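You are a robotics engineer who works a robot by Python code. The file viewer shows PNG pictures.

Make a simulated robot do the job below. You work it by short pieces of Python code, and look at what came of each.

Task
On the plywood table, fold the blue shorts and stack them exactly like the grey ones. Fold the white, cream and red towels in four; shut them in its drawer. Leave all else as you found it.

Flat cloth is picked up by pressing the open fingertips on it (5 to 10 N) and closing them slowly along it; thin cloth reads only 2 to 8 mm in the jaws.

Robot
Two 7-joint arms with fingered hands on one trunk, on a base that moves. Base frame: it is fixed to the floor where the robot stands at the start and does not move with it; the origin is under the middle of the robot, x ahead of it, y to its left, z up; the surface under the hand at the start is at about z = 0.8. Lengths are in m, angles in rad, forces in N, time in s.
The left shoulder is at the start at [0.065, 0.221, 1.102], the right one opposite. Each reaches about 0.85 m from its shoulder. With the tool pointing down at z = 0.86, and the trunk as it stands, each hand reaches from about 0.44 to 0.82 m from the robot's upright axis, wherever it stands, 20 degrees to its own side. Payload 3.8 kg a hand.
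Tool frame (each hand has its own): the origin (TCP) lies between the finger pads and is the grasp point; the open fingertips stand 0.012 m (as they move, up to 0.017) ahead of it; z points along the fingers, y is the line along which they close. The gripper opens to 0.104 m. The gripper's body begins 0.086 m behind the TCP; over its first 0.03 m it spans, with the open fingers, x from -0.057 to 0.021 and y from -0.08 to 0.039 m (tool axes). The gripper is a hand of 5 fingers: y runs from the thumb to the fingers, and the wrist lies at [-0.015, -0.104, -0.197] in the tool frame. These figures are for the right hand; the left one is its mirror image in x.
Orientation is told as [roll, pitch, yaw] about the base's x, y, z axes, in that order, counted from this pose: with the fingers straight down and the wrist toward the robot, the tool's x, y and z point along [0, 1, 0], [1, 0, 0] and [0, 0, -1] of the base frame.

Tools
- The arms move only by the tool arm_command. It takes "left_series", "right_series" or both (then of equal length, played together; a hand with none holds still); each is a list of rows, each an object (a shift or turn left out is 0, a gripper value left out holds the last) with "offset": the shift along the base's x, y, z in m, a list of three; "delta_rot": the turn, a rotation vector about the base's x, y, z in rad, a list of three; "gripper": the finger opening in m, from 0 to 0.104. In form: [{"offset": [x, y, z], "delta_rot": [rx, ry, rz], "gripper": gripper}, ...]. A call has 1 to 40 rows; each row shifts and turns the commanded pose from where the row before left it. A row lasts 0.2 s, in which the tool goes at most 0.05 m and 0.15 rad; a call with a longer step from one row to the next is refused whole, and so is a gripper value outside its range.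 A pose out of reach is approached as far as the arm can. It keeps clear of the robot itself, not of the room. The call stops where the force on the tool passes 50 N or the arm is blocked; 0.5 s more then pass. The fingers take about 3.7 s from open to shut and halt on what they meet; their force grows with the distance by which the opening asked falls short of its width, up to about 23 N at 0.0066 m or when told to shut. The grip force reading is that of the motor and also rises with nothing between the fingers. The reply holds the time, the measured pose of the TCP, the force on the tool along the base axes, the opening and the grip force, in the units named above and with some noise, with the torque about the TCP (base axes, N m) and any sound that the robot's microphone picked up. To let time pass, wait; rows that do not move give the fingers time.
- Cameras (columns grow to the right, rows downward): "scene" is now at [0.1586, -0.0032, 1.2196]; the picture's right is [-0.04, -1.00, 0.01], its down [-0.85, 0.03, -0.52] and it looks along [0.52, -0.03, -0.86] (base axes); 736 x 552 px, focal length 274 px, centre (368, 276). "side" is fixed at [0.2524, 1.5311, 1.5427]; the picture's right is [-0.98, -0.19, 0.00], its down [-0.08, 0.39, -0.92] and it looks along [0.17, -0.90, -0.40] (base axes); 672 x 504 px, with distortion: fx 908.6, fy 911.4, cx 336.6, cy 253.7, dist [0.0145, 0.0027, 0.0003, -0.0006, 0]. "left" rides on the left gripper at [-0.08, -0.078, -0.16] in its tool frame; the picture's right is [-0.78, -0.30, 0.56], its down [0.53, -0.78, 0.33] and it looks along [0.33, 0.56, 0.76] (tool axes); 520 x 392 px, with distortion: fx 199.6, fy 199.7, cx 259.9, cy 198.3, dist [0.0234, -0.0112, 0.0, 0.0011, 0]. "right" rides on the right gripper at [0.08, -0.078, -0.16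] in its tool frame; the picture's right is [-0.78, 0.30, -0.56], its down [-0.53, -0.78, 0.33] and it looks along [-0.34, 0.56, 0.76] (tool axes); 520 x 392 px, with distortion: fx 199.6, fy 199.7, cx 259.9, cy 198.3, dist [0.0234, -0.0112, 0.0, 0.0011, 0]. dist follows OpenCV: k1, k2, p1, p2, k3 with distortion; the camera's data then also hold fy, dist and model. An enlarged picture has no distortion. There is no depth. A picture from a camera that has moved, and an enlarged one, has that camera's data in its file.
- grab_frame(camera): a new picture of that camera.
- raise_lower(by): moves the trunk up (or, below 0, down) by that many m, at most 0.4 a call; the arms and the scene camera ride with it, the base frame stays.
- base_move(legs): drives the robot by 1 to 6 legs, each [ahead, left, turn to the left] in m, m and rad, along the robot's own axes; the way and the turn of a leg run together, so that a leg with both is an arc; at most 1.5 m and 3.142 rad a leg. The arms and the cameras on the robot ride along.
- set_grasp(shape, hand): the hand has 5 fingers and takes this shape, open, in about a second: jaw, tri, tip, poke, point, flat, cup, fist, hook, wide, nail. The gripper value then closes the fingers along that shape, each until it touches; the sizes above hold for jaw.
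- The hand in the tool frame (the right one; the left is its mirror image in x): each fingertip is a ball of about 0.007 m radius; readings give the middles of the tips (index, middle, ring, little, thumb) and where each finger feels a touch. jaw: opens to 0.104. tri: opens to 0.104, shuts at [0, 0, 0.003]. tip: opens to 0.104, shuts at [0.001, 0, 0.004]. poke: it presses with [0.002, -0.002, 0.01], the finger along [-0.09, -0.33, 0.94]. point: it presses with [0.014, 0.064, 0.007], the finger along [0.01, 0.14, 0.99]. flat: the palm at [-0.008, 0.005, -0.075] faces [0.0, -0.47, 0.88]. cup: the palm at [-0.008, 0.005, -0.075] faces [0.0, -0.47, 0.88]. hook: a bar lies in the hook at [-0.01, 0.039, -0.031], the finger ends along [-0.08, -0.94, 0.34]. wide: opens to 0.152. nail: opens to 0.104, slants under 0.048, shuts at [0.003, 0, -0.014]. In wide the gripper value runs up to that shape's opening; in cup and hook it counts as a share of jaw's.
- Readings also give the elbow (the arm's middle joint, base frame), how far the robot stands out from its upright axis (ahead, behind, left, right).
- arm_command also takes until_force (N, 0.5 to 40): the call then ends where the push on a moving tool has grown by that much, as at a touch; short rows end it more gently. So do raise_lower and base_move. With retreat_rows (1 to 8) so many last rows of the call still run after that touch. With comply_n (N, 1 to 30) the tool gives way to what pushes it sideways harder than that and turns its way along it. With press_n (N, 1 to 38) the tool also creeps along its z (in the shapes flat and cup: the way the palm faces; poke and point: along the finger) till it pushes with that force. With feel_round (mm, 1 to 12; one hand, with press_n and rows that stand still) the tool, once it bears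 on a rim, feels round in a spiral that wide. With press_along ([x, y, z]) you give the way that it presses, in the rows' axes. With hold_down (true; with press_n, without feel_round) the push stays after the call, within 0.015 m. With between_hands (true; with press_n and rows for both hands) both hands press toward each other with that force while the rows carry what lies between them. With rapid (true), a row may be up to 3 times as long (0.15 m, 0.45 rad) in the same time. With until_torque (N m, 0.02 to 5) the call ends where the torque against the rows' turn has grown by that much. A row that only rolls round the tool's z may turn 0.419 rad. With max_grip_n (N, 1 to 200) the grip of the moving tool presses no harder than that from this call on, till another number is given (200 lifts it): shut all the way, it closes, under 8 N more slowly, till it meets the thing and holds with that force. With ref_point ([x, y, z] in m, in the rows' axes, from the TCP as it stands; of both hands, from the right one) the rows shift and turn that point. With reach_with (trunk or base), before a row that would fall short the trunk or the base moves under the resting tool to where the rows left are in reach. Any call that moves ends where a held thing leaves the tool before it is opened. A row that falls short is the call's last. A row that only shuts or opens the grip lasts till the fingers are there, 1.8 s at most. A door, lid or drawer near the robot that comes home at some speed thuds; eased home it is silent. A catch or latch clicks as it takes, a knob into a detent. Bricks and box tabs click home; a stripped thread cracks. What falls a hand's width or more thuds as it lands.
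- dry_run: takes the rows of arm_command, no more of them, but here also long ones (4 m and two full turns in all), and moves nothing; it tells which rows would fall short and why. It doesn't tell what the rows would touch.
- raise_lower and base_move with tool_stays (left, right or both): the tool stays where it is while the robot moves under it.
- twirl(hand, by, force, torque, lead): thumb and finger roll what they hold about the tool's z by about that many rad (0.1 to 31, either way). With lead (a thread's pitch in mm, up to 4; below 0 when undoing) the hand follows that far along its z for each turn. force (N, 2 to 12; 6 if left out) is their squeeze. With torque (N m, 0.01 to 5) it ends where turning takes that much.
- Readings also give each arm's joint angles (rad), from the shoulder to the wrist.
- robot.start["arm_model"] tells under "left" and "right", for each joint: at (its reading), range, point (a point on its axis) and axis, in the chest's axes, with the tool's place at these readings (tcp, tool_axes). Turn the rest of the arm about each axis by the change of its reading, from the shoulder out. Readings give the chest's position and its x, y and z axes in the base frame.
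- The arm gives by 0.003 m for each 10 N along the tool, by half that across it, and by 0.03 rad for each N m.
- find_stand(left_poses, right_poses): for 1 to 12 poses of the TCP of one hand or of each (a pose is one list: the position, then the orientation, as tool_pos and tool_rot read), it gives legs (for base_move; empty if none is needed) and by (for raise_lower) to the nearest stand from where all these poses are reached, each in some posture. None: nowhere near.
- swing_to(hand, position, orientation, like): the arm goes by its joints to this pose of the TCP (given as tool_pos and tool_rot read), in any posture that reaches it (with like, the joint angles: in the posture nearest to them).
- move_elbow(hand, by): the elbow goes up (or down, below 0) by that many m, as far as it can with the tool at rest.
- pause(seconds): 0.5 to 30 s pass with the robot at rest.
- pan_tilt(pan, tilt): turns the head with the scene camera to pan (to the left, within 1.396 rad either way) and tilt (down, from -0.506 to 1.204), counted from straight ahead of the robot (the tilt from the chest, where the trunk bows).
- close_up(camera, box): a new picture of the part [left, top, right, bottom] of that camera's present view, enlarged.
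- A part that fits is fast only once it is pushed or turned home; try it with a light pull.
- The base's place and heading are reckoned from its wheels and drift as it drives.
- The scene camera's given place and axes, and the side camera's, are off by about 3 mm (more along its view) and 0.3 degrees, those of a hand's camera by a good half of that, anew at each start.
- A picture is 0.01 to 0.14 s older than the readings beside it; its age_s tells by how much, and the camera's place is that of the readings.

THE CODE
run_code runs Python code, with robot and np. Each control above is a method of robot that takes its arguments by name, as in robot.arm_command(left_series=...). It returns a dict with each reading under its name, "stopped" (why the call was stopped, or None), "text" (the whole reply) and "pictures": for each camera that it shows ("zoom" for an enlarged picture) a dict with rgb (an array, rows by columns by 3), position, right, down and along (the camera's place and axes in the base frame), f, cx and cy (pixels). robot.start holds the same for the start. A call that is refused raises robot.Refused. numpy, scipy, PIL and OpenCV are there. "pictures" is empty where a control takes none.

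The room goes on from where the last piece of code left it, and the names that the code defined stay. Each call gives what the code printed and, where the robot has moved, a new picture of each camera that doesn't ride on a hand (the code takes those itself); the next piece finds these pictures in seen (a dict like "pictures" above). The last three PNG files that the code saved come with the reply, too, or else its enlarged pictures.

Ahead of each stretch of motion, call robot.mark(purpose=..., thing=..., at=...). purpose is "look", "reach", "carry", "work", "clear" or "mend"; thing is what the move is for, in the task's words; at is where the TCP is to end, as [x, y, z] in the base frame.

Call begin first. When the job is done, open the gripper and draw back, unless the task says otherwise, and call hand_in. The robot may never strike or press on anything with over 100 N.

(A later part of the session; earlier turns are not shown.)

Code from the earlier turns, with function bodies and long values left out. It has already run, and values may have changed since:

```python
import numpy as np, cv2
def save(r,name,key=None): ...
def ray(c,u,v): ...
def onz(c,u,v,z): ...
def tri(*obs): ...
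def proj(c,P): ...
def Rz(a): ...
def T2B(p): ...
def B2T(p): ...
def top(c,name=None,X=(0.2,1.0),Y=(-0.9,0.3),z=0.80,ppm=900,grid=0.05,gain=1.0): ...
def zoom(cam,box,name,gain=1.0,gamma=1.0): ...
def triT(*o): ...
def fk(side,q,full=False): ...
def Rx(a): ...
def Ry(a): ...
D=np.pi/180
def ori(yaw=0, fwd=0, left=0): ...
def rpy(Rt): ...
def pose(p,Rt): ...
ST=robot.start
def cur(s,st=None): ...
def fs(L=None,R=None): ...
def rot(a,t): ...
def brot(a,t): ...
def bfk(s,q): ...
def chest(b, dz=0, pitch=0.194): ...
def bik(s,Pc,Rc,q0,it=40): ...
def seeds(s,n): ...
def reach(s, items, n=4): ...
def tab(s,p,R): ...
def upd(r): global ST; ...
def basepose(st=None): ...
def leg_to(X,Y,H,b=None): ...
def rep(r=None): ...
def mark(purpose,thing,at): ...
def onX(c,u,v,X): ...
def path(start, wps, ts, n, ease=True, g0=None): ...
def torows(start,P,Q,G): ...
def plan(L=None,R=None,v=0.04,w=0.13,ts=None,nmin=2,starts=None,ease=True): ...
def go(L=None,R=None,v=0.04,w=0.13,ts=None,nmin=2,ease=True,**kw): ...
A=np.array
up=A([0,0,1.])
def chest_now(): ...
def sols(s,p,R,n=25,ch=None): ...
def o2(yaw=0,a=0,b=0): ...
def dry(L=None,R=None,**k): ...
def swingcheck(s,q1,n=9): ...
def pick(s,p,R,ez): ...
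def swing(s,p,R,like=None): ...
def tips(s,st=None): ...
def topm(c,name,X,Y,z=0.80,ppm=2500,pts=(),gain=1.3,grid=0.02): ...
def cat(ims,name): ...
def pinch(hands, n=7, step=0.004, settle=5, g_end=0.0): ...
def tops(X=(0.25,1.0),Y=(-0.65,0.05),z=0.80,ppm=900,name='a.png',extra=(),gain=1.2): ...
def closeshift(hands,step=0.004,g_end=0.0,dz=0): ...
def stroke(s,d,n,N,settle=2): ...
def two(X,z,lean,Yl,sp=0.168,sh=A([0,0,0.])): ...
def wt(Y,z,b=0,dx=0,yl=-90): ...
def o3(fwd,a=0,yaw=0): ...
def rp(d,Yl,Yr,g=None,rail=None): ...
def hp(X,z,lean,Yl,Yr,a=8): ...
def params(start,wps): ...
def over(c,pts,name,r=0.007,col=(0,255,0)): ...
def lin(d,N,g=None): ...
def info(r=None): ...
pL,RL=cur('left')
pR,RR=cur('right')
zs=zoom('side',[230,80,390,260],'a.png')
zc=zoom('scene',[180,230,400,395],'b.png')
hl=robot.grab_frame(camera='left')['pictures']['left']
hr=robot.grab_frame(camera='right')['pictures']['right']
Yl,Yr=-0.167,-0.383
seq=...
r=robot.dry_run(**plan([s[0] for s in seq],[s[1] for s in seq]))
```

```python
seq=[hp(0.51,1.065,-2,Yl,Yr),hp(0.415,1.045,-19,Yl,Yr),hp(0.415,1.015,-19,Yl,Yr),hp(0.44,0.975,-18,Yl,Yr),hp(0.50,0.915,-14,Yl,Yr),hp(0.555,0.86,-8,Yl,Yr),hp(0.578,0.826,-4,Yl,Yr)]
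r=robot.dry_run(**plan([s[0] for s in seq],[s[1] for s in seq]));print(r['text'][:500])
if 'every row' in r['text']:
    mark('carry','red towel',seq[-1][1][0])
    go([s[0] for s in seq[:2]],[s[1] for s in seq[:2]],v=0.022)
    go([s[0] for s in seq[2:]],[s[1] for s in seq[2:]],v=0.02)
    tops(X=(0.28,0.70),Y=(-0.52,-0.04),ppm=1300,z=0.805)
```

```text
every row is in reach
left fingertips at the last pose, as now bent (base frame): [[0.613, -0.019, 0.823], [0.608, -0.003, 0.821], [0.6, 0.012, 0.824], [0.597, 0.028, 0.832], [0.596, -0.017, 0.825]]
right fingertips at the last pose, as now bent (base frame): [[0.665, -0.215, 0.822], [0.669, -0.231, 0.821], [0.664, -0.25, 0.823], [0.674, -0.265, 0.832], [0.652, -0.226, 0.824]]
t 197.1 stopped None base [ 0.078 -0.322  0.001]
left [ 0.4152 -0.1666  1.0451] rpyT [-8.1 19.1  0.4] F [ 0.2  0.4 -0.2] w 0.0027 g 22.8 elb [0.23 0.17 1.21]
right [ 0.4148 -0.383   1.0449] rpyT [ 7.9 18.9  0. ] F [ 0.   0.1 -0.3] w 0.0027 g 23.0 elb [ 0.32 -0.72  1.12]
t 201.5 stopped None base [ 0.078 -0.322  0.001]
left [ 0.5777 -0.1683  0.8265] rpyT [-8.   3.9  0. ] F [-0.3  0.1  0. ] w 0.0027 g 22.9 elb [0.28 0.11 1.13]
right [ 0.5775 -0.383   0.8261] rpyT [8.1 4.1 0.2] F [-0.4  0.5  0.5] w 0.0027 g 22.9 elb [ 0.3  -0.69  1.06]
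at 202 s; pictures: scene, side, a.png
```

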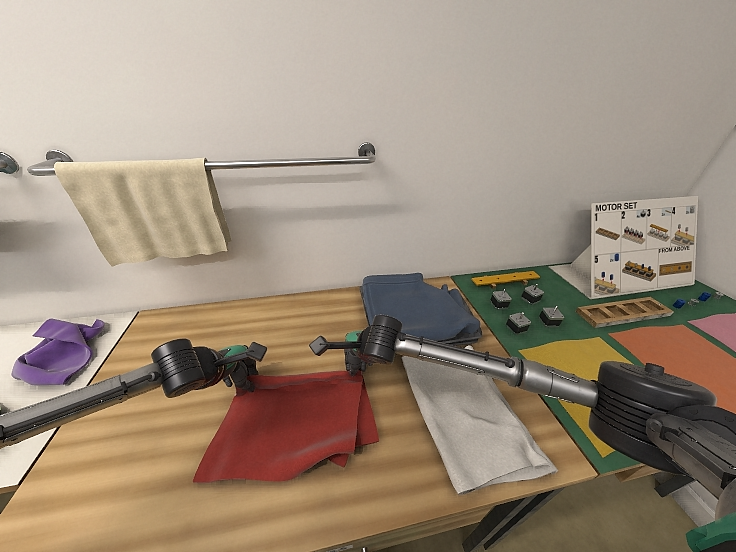

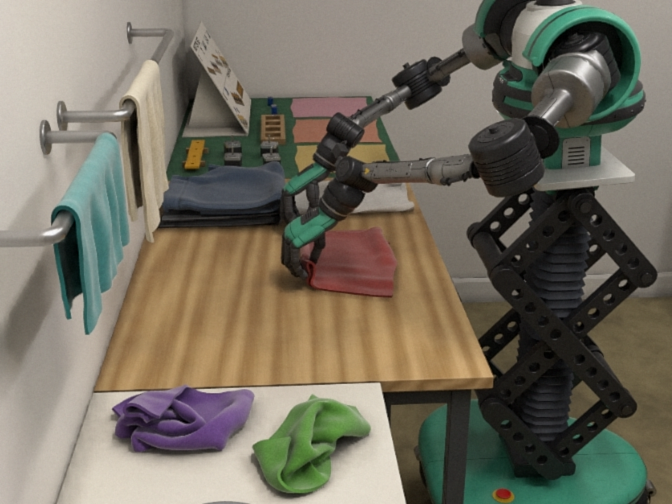

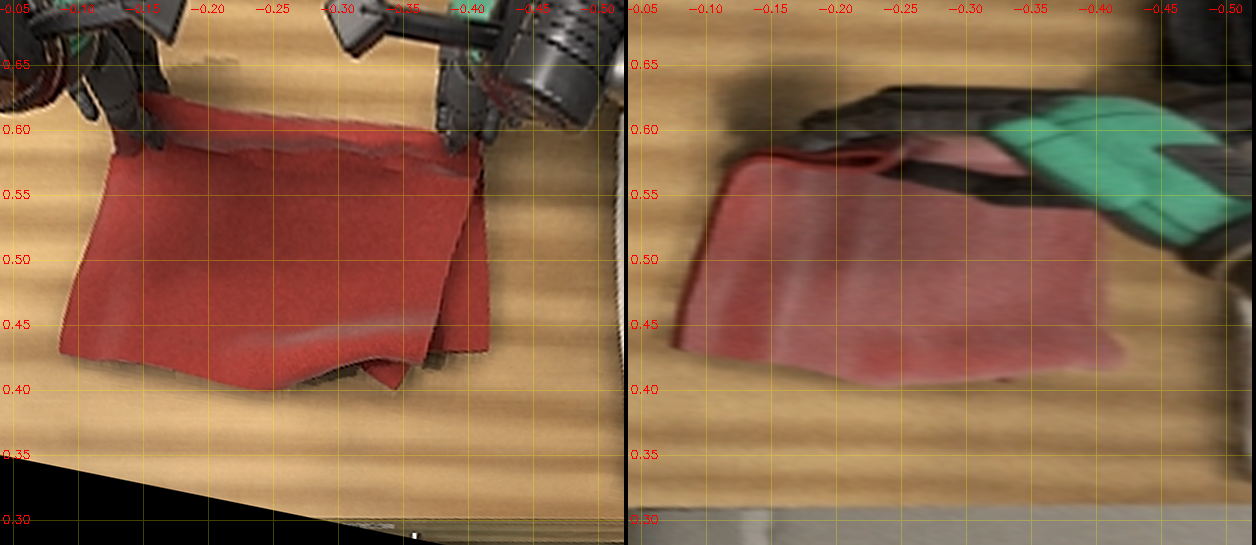

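```python
zoom('scene',[170,340,410,520],'a.png',1.4,0.8);zoom('side',[270,210,420,310],'b.png',1.2,0.8);
hl=robot.grab_frame(camera='left')['pictures']['left'];hr=robot.grab_frame(camera='right')['pictures']['right'];cat([hl['rgb'],hr['rgb']],'c.png')
```

```text
at 202 s; pictures: a.png, b.png, c.png
```

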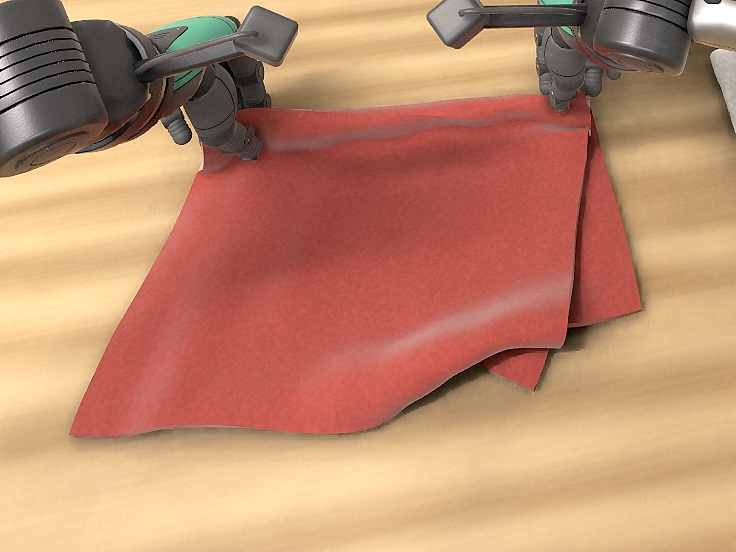

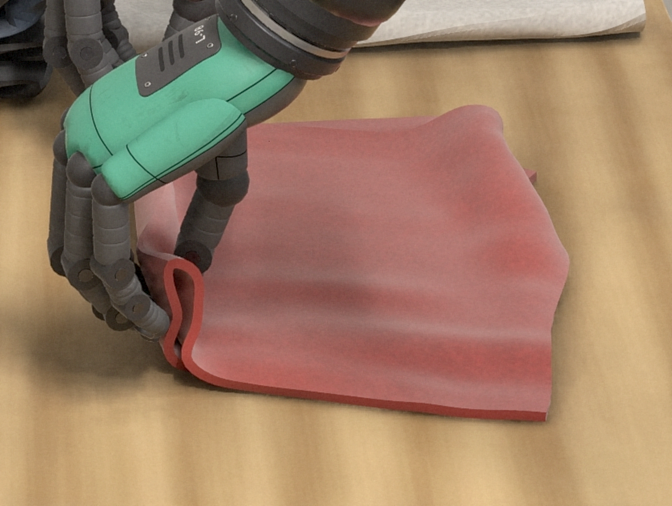

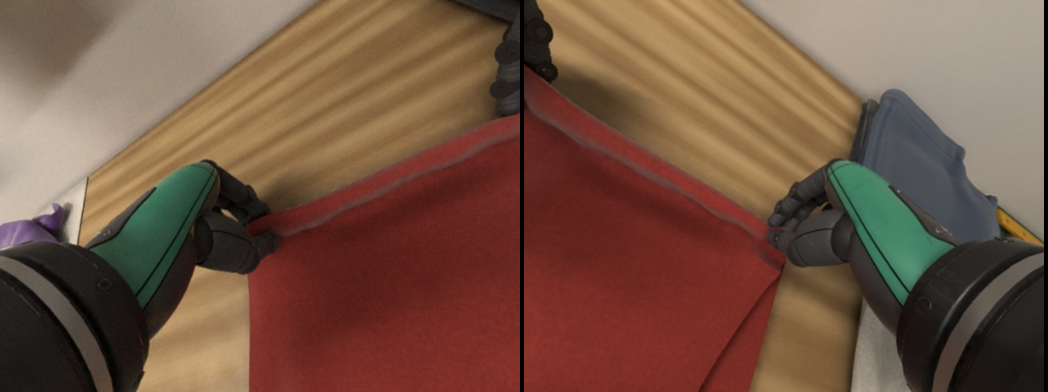

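```python
mark('mend','red towel',[0.575,Yr,0.826])
seq=[hp(0.555,0.92,-6,Yl,Yr),hp(0.49,1.035,-10,Yl,Yr)]
go([s[0] for s in seq],[s[1] for s in seq],v=0.028)
b=basepose();upd(robot.base_move(legs=[leg_to(-0.03,b[1],0)]));rep()
zoom('side',[300,100,480,300],'b.png',1.2,0.8);
seq=[hp(0.40,1.02,-10,Yl,Yr),hp(0.44,1.0,-10,Yl,Yr),hp(0.485,0.968,-9,Yl,Yr),hp(0.545,0.895,-6,Yl,Yr),hp(0.578,0.826,-4,Yl,Yr)]
go([s[0] for s in seq],[s[1] for s in seq],v=0.02)
tops(X=(0.28,0.70),Y=(-0.52,-0.04),ppm=1300,z=0.805)
```

```text
t 204.0 stopped None base [ 0.078 -0.322  0.001]
left [ 0.4902 -0.1662  1.0352] rpyT [-7.9  9.8 -0.1] F [-0.   0.3 -0.6] w 0.0027 g 22.9 elb [0.25 0.16 1.21]
right [ 0.4897 -0.3831  1.035 ] rpyT [ 8.1  9.8 -0.1] F [-0.1  0.4 -0.2] w 0.0027 g 23.1 elb [ 0.32 -0.72  1.12]
t 206.1 stopped None base [-0.035 -0.323 -0.007]
left [ 0.3827 -0.1671  1.0347] rpyT [-7.9 10.2 -0.3] F [0.1 0.1 0. ] w 0.0027 g 23.3 elb [0.14 0.15 1.21]
right [ 0.3823 -0.3841  1.0352] rpyT [ 7.8  9.9 -0.3] F [-0.   0.3  0.3] w 0.0027 g 23.0 elb [ 0.21 -0.71  1.12]
t 212.2 stopped None base [-0.035 -0.323 -0.007]
left [ 0.5782 -0.1664  0.826 ] rpyT [-8.   4.1  0. ] F [ 0. -1.  1.] w 0.0027 g 22.2 elb [0.23 0.05 1.12]
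right [ 0.5774 -0.3829  0.8264] rpyT [8.1 4.  0.2] F [-0.   1.1  0.7] w 0.0027 g 23.0 elb [ 0.23 -0.63  1.07]
at 212 s; pictures: scene, side, b.png, a.png
```

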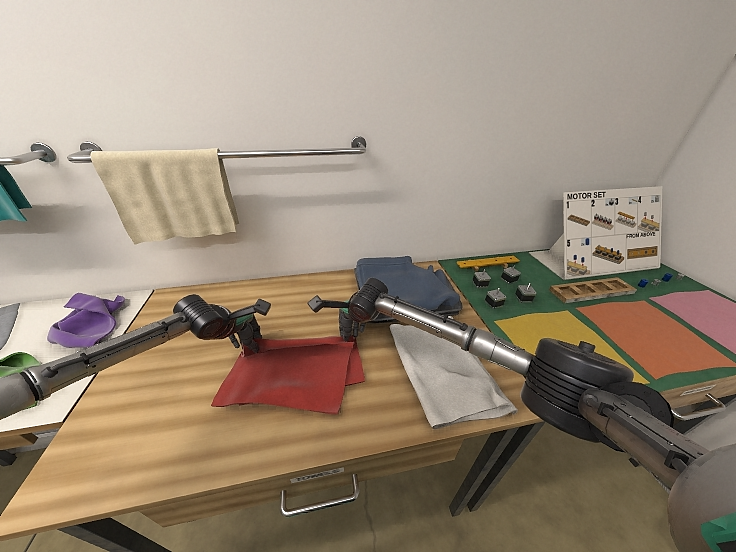

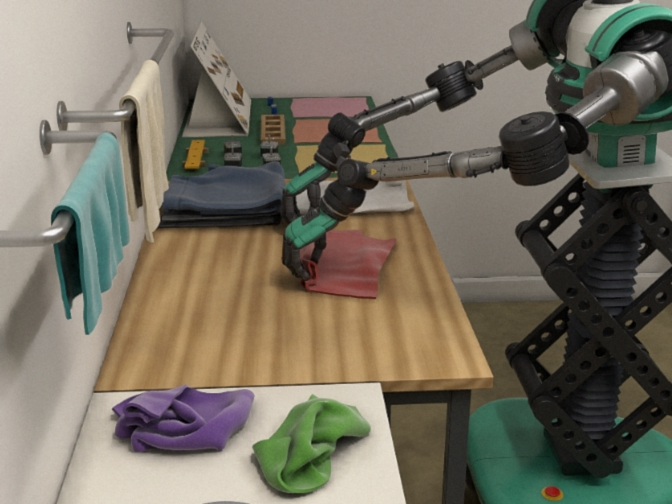

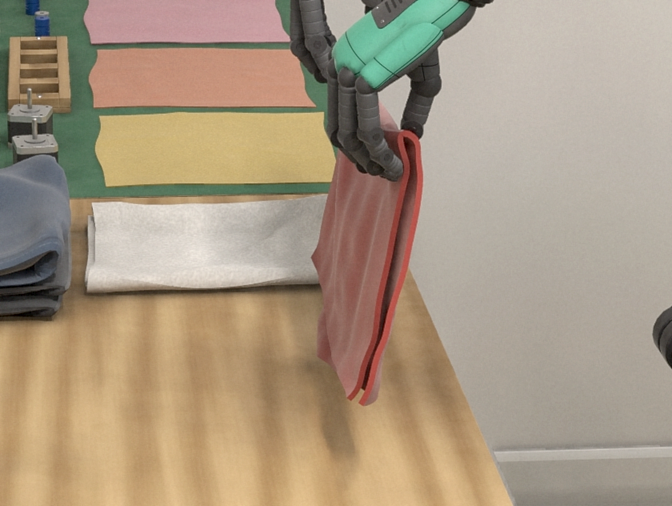

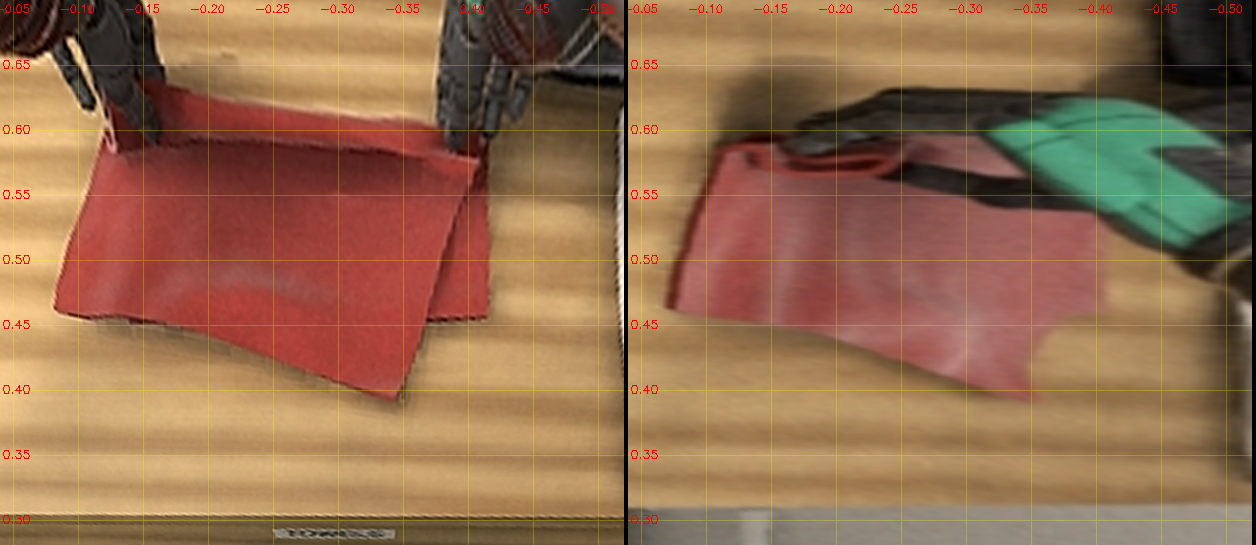

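```python
mark('clear','red towel',[0.56,Yr,0.89])
def g_(p,g): return (p[0],p[1],g)
s1=hp(0.586,0.830,-4,Yl,Yr);s2=hp(0.595,0.875,-2,Yl,Yr+0.004)
oL=o2(-14,0,4);oR=o2(-14,0,4)
gl=A([0.468,-0.114,0.813]);gr=A([0.416,-0.313,0.817])
Lw=[g_(s1[0],0.028),g_(s2[0],0.046),(A([0.53,-0.135,0.885]),o2(-8,-4,2),0.046),(gl+0.035*up,oL,0.046)]
Rw=[g_(s1[1],0.028),g_(s2[1],0.046),(A([0.50,-0.35,0.885]),o2(-6,8,2),0.046),(gr+0.035*up,o2(-12,5,4),0.046)]
r=robot.dry_run(**plan(Lw,Rw,ts=[0.25,0.5,0.75,1],nmin=18,ease=False));print(r['text'][:400])
if 'every row' in r['text']:
    go(Lw,Rw,ts=[0.25,0.5,0.75,1],nmin=18,ease=False)
    hl=robot.grab_frame(camera='left')['pictures']['left'];hr=robot.grab_frame(camera='right')['pictures']['right']
    cat([topm(c_,None,(0.33,0.70),(-0.46,-0.03),0.803,ppm=1400,gain=1.3,grid=0.05,pts=list(tips('left'))+list(tips('right'))) for c_ in (hl,hr)],'a.png')
```

```text
every row is in reach
left fingertips at the last pose, as now bent (base frame): [[0.492, 0.001, 0.845], [0.491, 0.018, 0.846], [0.486, 0.034, 0.85], [0.486, 0.049, 0.861], [0.475, 0.006, 0.846]]
right fingertips at the last pose, as now bent (base frame): [[0.494, -0.191, 0.849], [0.494, -0.207, 0.849], [0.486, -0.225, 0.851], [0.491, -0.241, 0.861], [0.479, -0.199, 0.85]]
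t 216.3 stopped None base [-0.035 -0.323 -0.007]
left [ 0.4683 -0.1139  0.848 ] rpyT [ -0.   -4.1 -14. ] F [-0.  -0.1 -0.2] w 0.0433 g 0.0 elb [0.14 0.15 1.15]
right [ 0.4163 -0.3131  0.8517] rpyT [  4.8  -4.2 -12.4] F [-0.1  0.4  0.2] w 0.0452 g 0.0 elb [ 0.2  -0.63  1.03]
at 216 s; pictures: scene, side, a.png
```

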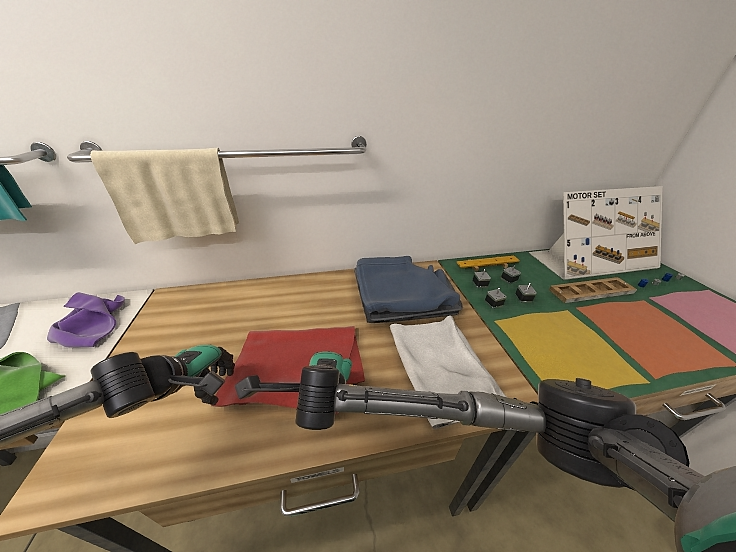

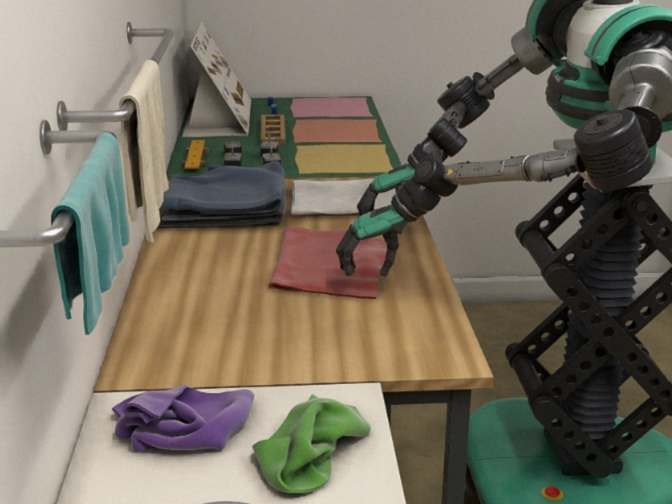

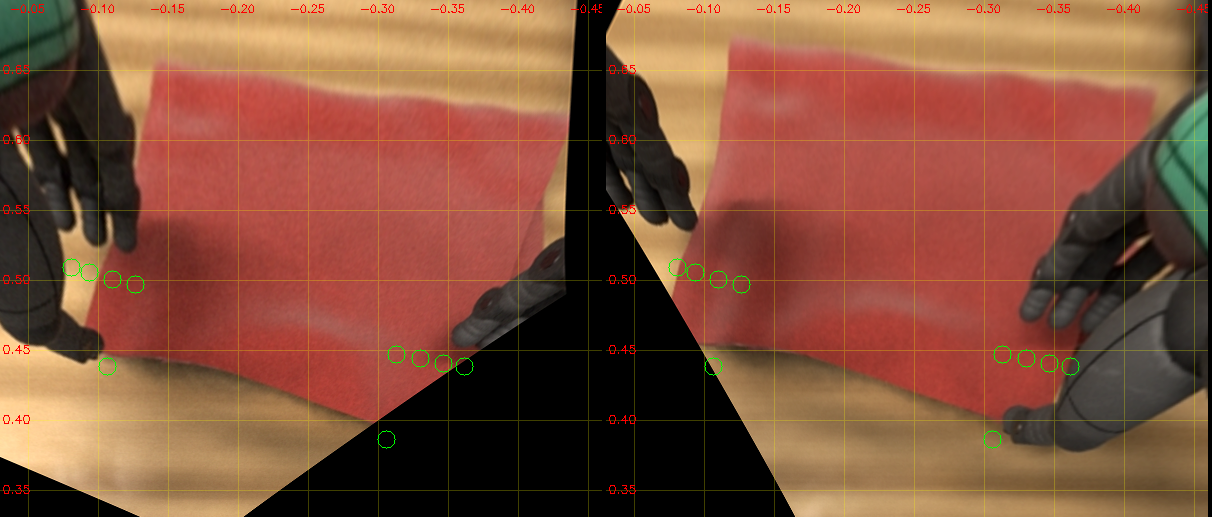

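```python
mark('mend','red towel',[0.44,-0.313,0.815])
go([(A([0.461,-0.116,0.812]),o2(-14,0,4))],[(A([0.409,-0.310,0.817]),o2(-12,3,4))],v=0.015)
r=pinch({'left':1,'right':1},settle=4,n=7)
zoom('left',[190,150,350,305],'a.png',1.3,0.8);zoom('right',[180,150,340,305],'b.png',1.3,0.8);
```

```text
t 217.3 stopped None base [-0.035 -0.323 -0.007]
left [ 0.4606 -0.1159  0.8122] rpyT [ -0.   -4.  -13.9] F [0.2 0.1 0.4] w 0.0437 g 0.1 elb [0.14 0.14 1.13]
right [ 0.4099 -0.3092  0.8175] rpyT [  3.2  -3.7 -12.3] F [-0.3  0.4  0.4] w 0.0452 g 0.0 elb [ 0.19 -0.63  1.02]
t 221.4 stopped None base [-0.035 -0.323 -0.007]
left [ 0.4804 -0.1221  0.81  ] rpyT [ -0.1  -4.4 -14. ] F [-2.   0.1  7.4] w 0.0074 g 23.1 elb [0.15 0.13 1.13]
right [ 0.4303 -0.3136  0.8144] rpyT [  3.4  -3.9 -12.2] F [-2.3  1.3  7.4] w 0.0066 g 22.5 elb [ 0.2  -0.62  1.02]
at 221 s; pictures: scene, side, a.png, b.png
```

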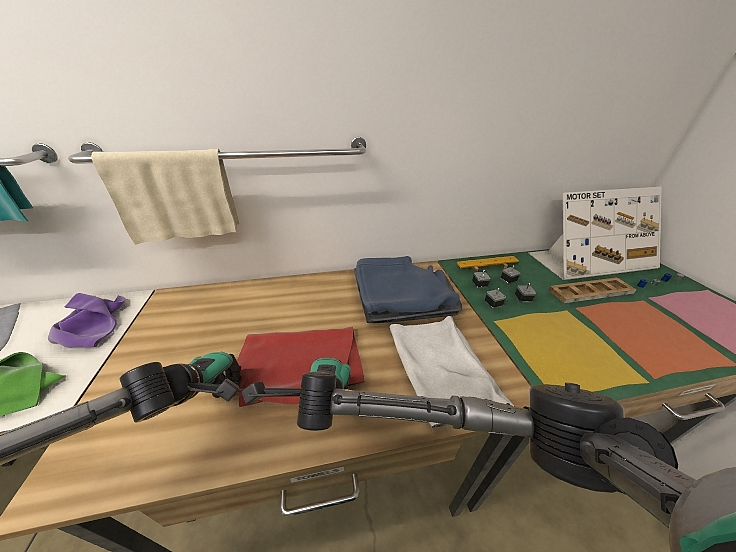

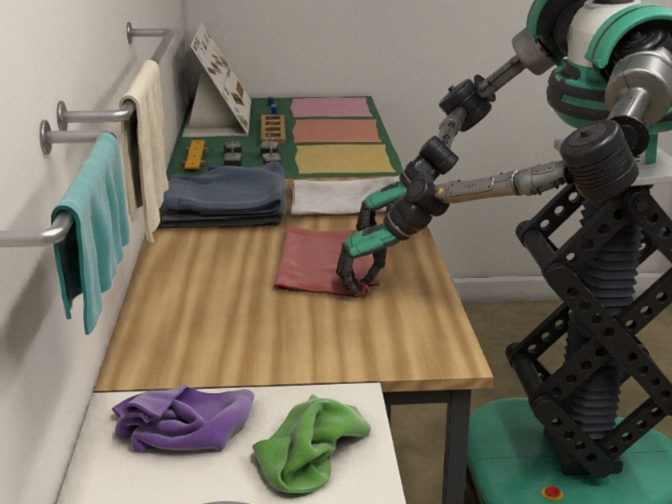

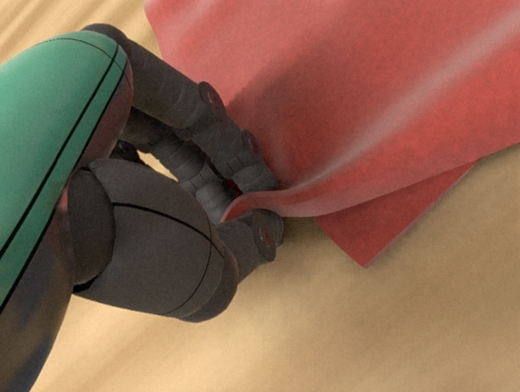

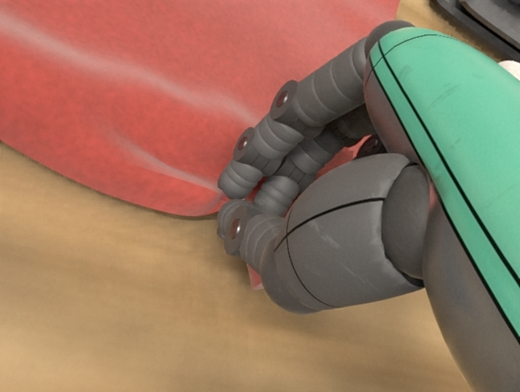

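```python
Yl,Yr=-0.174,-0.372
def hq(X,z,lean,Yl,Yr,yaw=0,dxr=0): return (A([X,Yl,z]),o3(lean,-5,yaw)),(A([X+dxr,Yr,z+0.004]),o3(lean,7,yaw))
Lw=[(A([0.52,-0.135,0.88]),o2(-10,-2,2)),hq(0.60,0.945,2,Yl+0.008,Yr,-2)[0],hq(0.648,0.958,4,Yl,Yr)[0]]
Rw=[(A([0.485,-0.33,0.888]),o2(-8,5,2)),hq(0.595,0.945,2,Yl,Yr+0.008,-2)[1],hq(0.648,0.958,4,Yl,Yr)[1]]
go(Lw,Rw,v=0.026,ts=[0.4,0.8,1])
tops(X=(0.33,0.75),Y=(-0.52,-0.04),ppm=1300,z=0.803)
hl=robot.grab_frame(camera='left')['pictures']['left'];hr=robot.grab_frame(camera='right')['pictures']['right']
cat([topm(c_,None,(0.40,0.72),(-0.46,-0.08),0.803,ppm=1400,gain=1.3,grid=0.05) for c_ in (hl,hr)],'b.png')
```

```text
t 223.0 stopped stopped in row 7 (right hand): the held thing left the tool; the commanded pose is now the measured one base [-0.035 -0.323 -0.007]
left [ 0.5113 -0.1312  0.8636] rpyT [ -1.5  -2.  -10.5] F [-0.2  0.1 -0.2] w 0.0074 g 23.0 elb [0.17 0.12 1.14]
right [ 0.4738 -0.327   0.8713] rpyT [ 4.2 -2.4 -8.9] F [0.1 0.3 0.3] w 0.0 g 10.8 elb [ 0.21 -0.63  1.05]
at 223 s; pictures: scene, side, a.png, b.png
```

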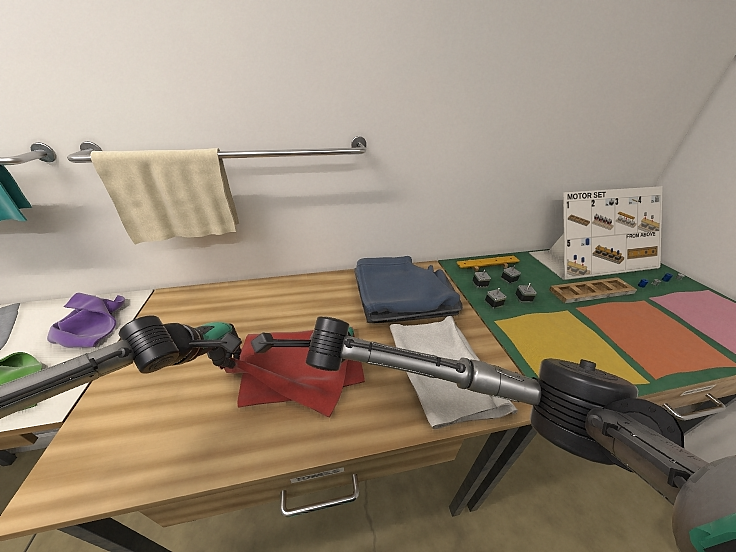

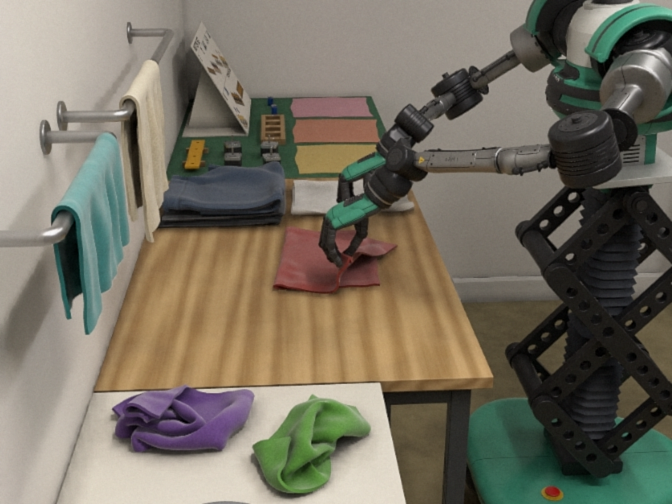

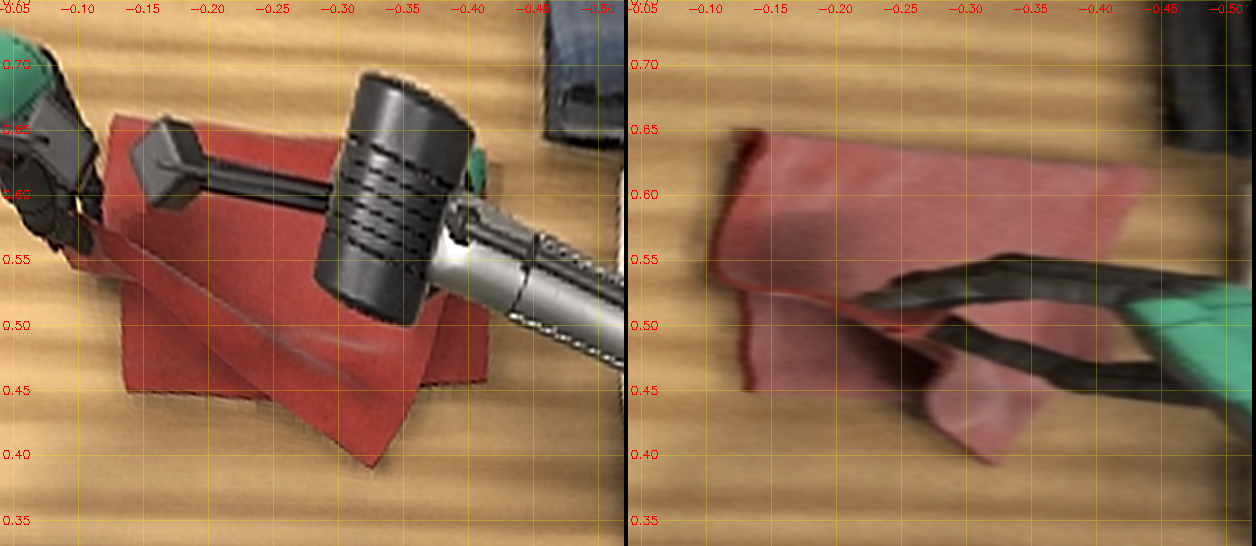

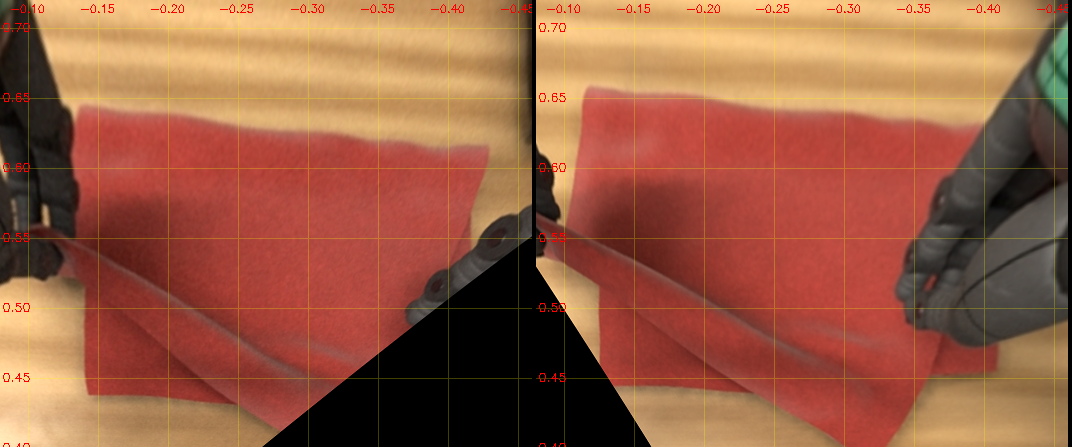

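```python
def pinch(hands,n=7,step=0.004,settle=5,g_end=0.0,db=0.0):
    kw={};N=int(np.ceil(max(ST[s+'_grip_width']-g_end for s in hands)/step));M=max(1,int(0.4*N))
    for s,k in hands.items():
        w=ST[s+'_grip_width'];Rm=cur(s)[1];y=Rm[:,1].copy();y[2]=0;y/=np.linalg.norm(y);ax=np.cross(y,up)
        rows=[{} for _ in range(settle)]
        d=db[s] if isinstance(db,dict) else db
        for i in range(N): rows.append({'offset':[float(x) for x in T2B(y*k*(w-g_end)/2/N)],'delta_rot':[float(x) for x in T2B(ax*(d*D/M if i<M else 0))],'gripper':float(max(g_end,w-(w-g_end)*(i+1)/N))})
        rows+=[{'gripper':g_end}]*2
        kw[s+'_series']=[{'offset':[0,0,0],**r} for r in rows]
    r=upd(robot.arm_command(**kw,press_n=n,press_along=[0,0,-1]));rep(r);return r
oR=o2(-20,1,3.5)
mark('mend','red towel',[0.45,-0.329,0.815])
go([(A([0.497,-0.142,0.835]),o2(-14,-2,2))],[(A([0.43,-0.32,0.85]),oR,0.052),(A([0.421,-0.317,0.817]),oR,0.061)],nmin=13,ts=None)
print(tips('right'))
hr=robot.grab_frame(camera='right')['pictures']['right'];topm(hr,'a.png',(0.34,0.54),(-0.42,-0.2),0.803,pts=tips('right'));
```

```text
t 226.7 stopped None base [-0.035 -0.323 -0.007]
left [ 0.4969 -0.142   0.8351] rpyT [ -1.8  -2.2 -14. ] F [ 0.   0.1 -0.1] w 0.0074 g 22.9 elb [0.17 0.12 1.13]
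right [ 0.4204 -0.3171  0.8178] rpyT [  1.2  -3.5 -19.9] F [-0.7  0.3  1.1] w 0.0601 g 0.1 elb [ 0.2  -0.61  1.02]
[[ 0.457 -0.324  0.816]
 [ 0.453 -0.341  0.816]
 [ 0.446 -0.356  0.819]
 [ 0.443 -0.37   0.832]
 [ 0.385 -0.304  0.812]]
at 227 s; pictures: scene, side, a.png
```

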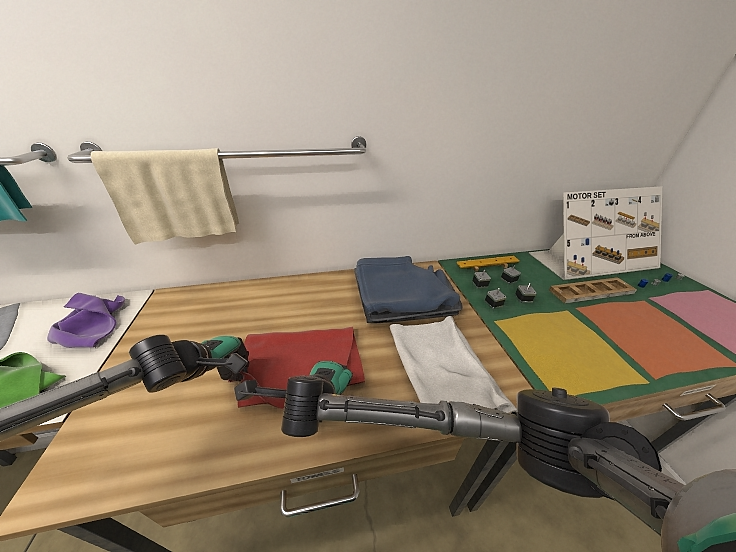

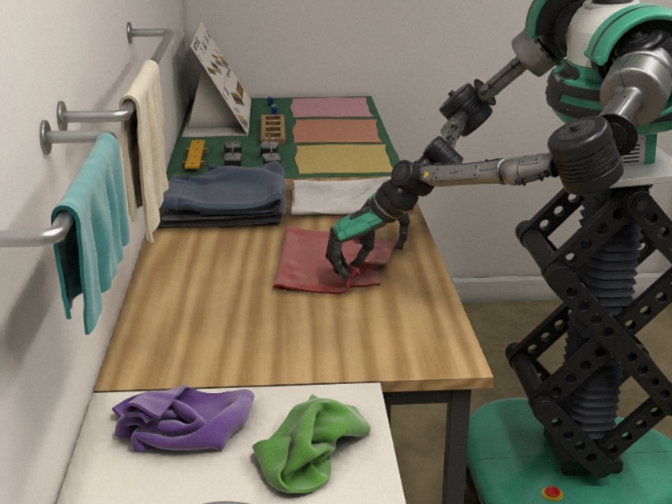

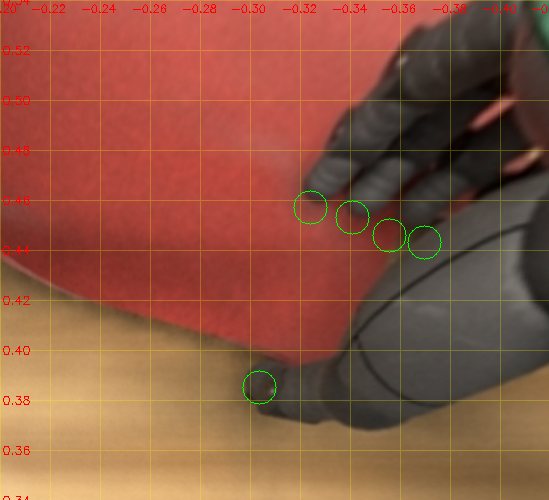

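```python
r=pinch({'right':1},settle=3,n=8,db=-1.0)
zoom('right',[180,150,340,305],'b.png',1.3,0.8);zoom('side',[310,200,430,300],'a.png',1.2,0.8);
```

```text
t 231.4 stopped None base [-0.035 -0.323 -0.007]
left [ 0.4965 -0.1421  0.8363] rpyT [ -1.8  -2.2 -14. ] F [-0.   0.2 -0.1] w 0.0074 g 23.3 elb [0.17 0.12 1.13]
right [ 0.4484 -0.3264  0.8163] rpyT [  1.4  -2.9 -20.1] F [-2.1  0.6  8.3] w 0.0097 g 22.8 elb [ 0.2  -0.61  1.02]
at 231 s; pictures: scene, side, b.png, a.png
```

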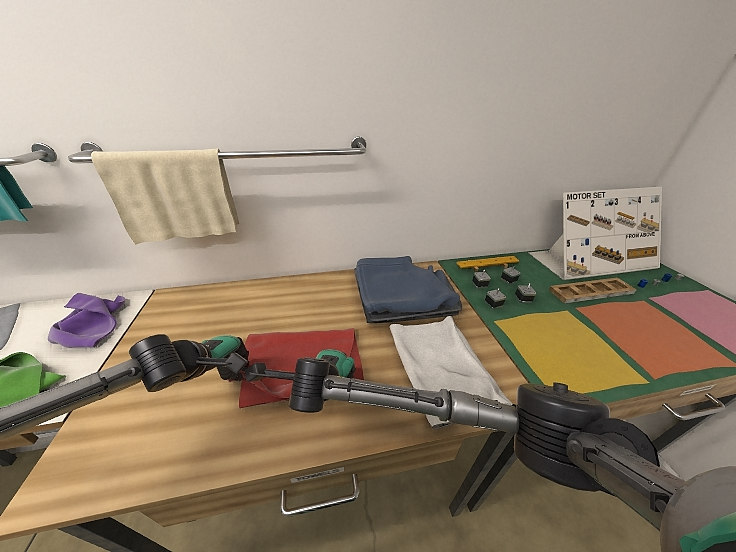

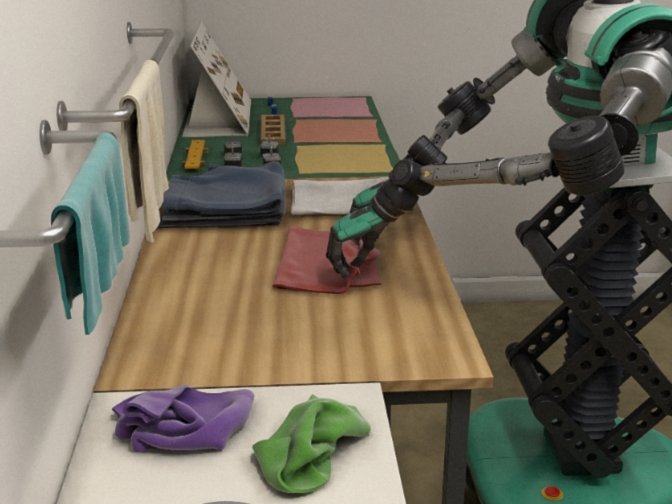

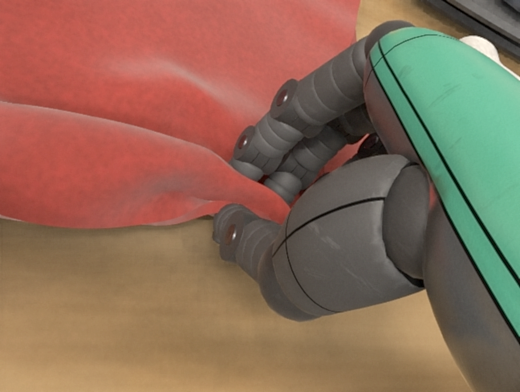

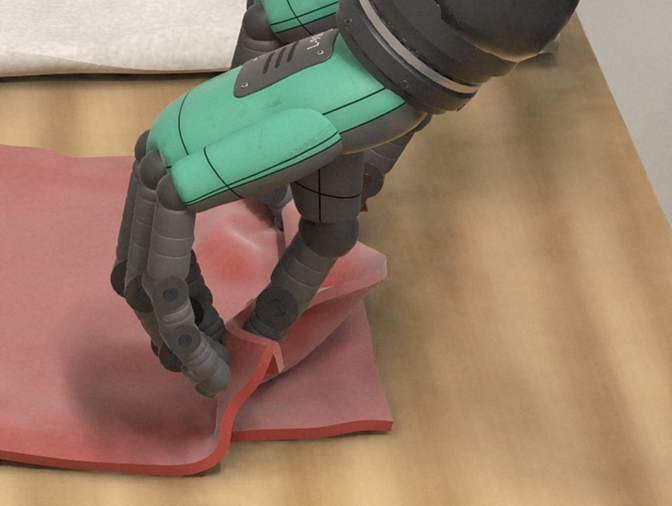

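```python
Yl,Yr=-0.165,-0.369
Lw=[(A([0.535,-0.15,0.89]),o2(-9,-3,2)),(A([0.60,-0.158,0.95]),o3(2,-5,-2)),(A([0.645,-0.158,0.965]),o3(4,-5,2))]
Rw=[(A([0.51,-0.345,0.885]),o2(-12,4,2)),(A([0.60,-0.361,0.94]),o3(2,7,-4)),(A([0.655,-0.362,0.952]),o3(4,7,-1))]
go(Lw,Rw,v=0.024,ts=[0.4,0.8,1])
tops(X=(0.33,0.75),Y=(-0.52,-0.04),ppm=1300,z=0.803)
hl=robot.grab_frame(camera='left')['pictures']['left'];hr=robot.grab_frame(camera='right')['pictures']['right']
cat([topm(c_,None,(0.40,0.72),(-0.46,-0.08),0.803,ppm=1400,gain=1.3,grid=0.05) for c_ in (hl,hr)],'b.png')
```

```text
t 234.7 stopped None base [-0.035 -0.323 -0.007]
left [ 0.6461 -0.1587  0.9641] rpyT [-5.6 -3.7  2. ] F [-0.1  0.1 -0.2] w 0.007 g 22.8 elb [0.25 0.04 1.16]
right [ 0.6564 -0.3633  0.9475] rpyT [ 6.8 -3.3 -1.2] F [-0.4  0.   0.3] w 0.0059 g 23.1 elb [ 0.27 -0.58  1.11]
at 235 s; pictures: scene, side, a.png, b.png
```

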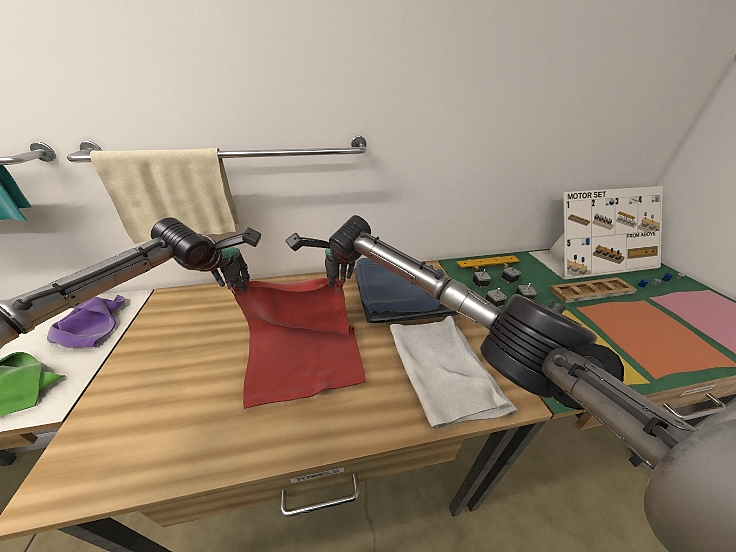

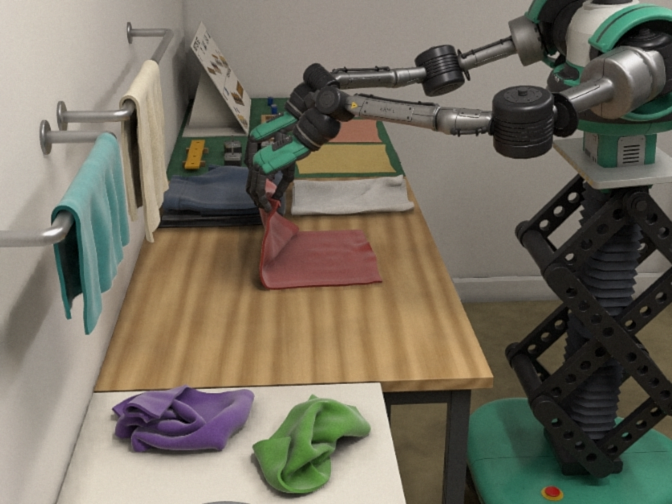

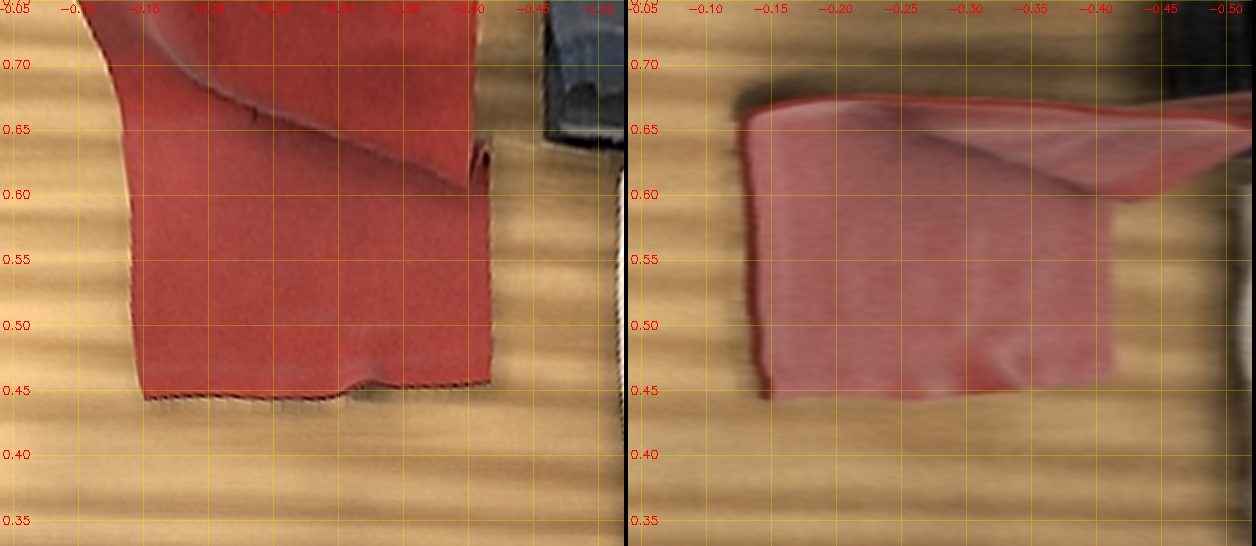

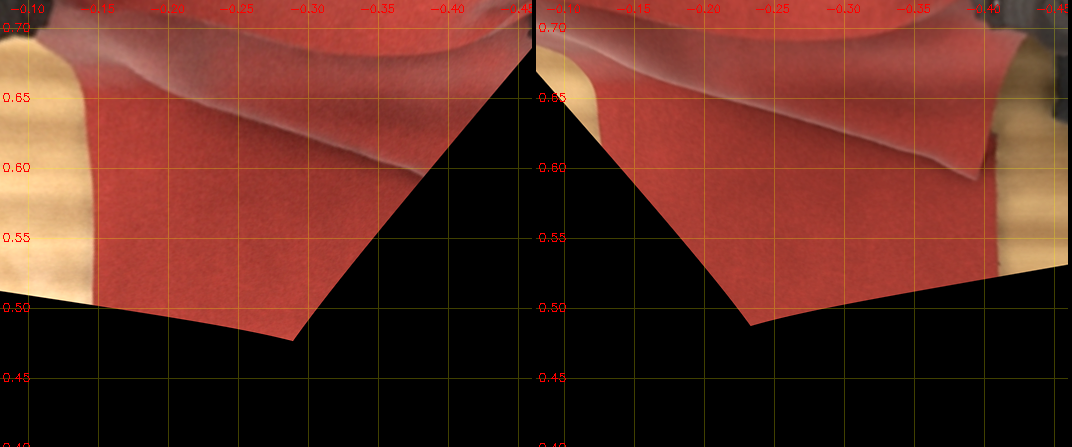

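```python
Lw=[(A([0.685,-0.156,0.955]),o3(6,-5,2)),(A([0.735,-0.154,0.915]),o3(8,-5,2))]
Rw=[(A([0.70,-0.361,0.96]),o3(6,7,-1)),(A([0.755,-0.358,0.92]),o3(8,7,-1))]
r=robot.dry_run(**plan(Lw,Rw));print(r['text'][:200])
if 'every row' in r['text']: go(Lw,Rw,v=0.02)
tops(X=(0.33,0.85),Y=(-0.52,-0.04),ppm=1200,z=0.803)
```

```text
right hand would fall short: row 3, 4 (row 3: the arm is stretched; short by 0.016 m and 0.0 rad; the last pose is in reach with the trunk moved by -0.1 m; with reach_with the robot looks for a place
at 235 s; pictures: scene, side, a.png
```

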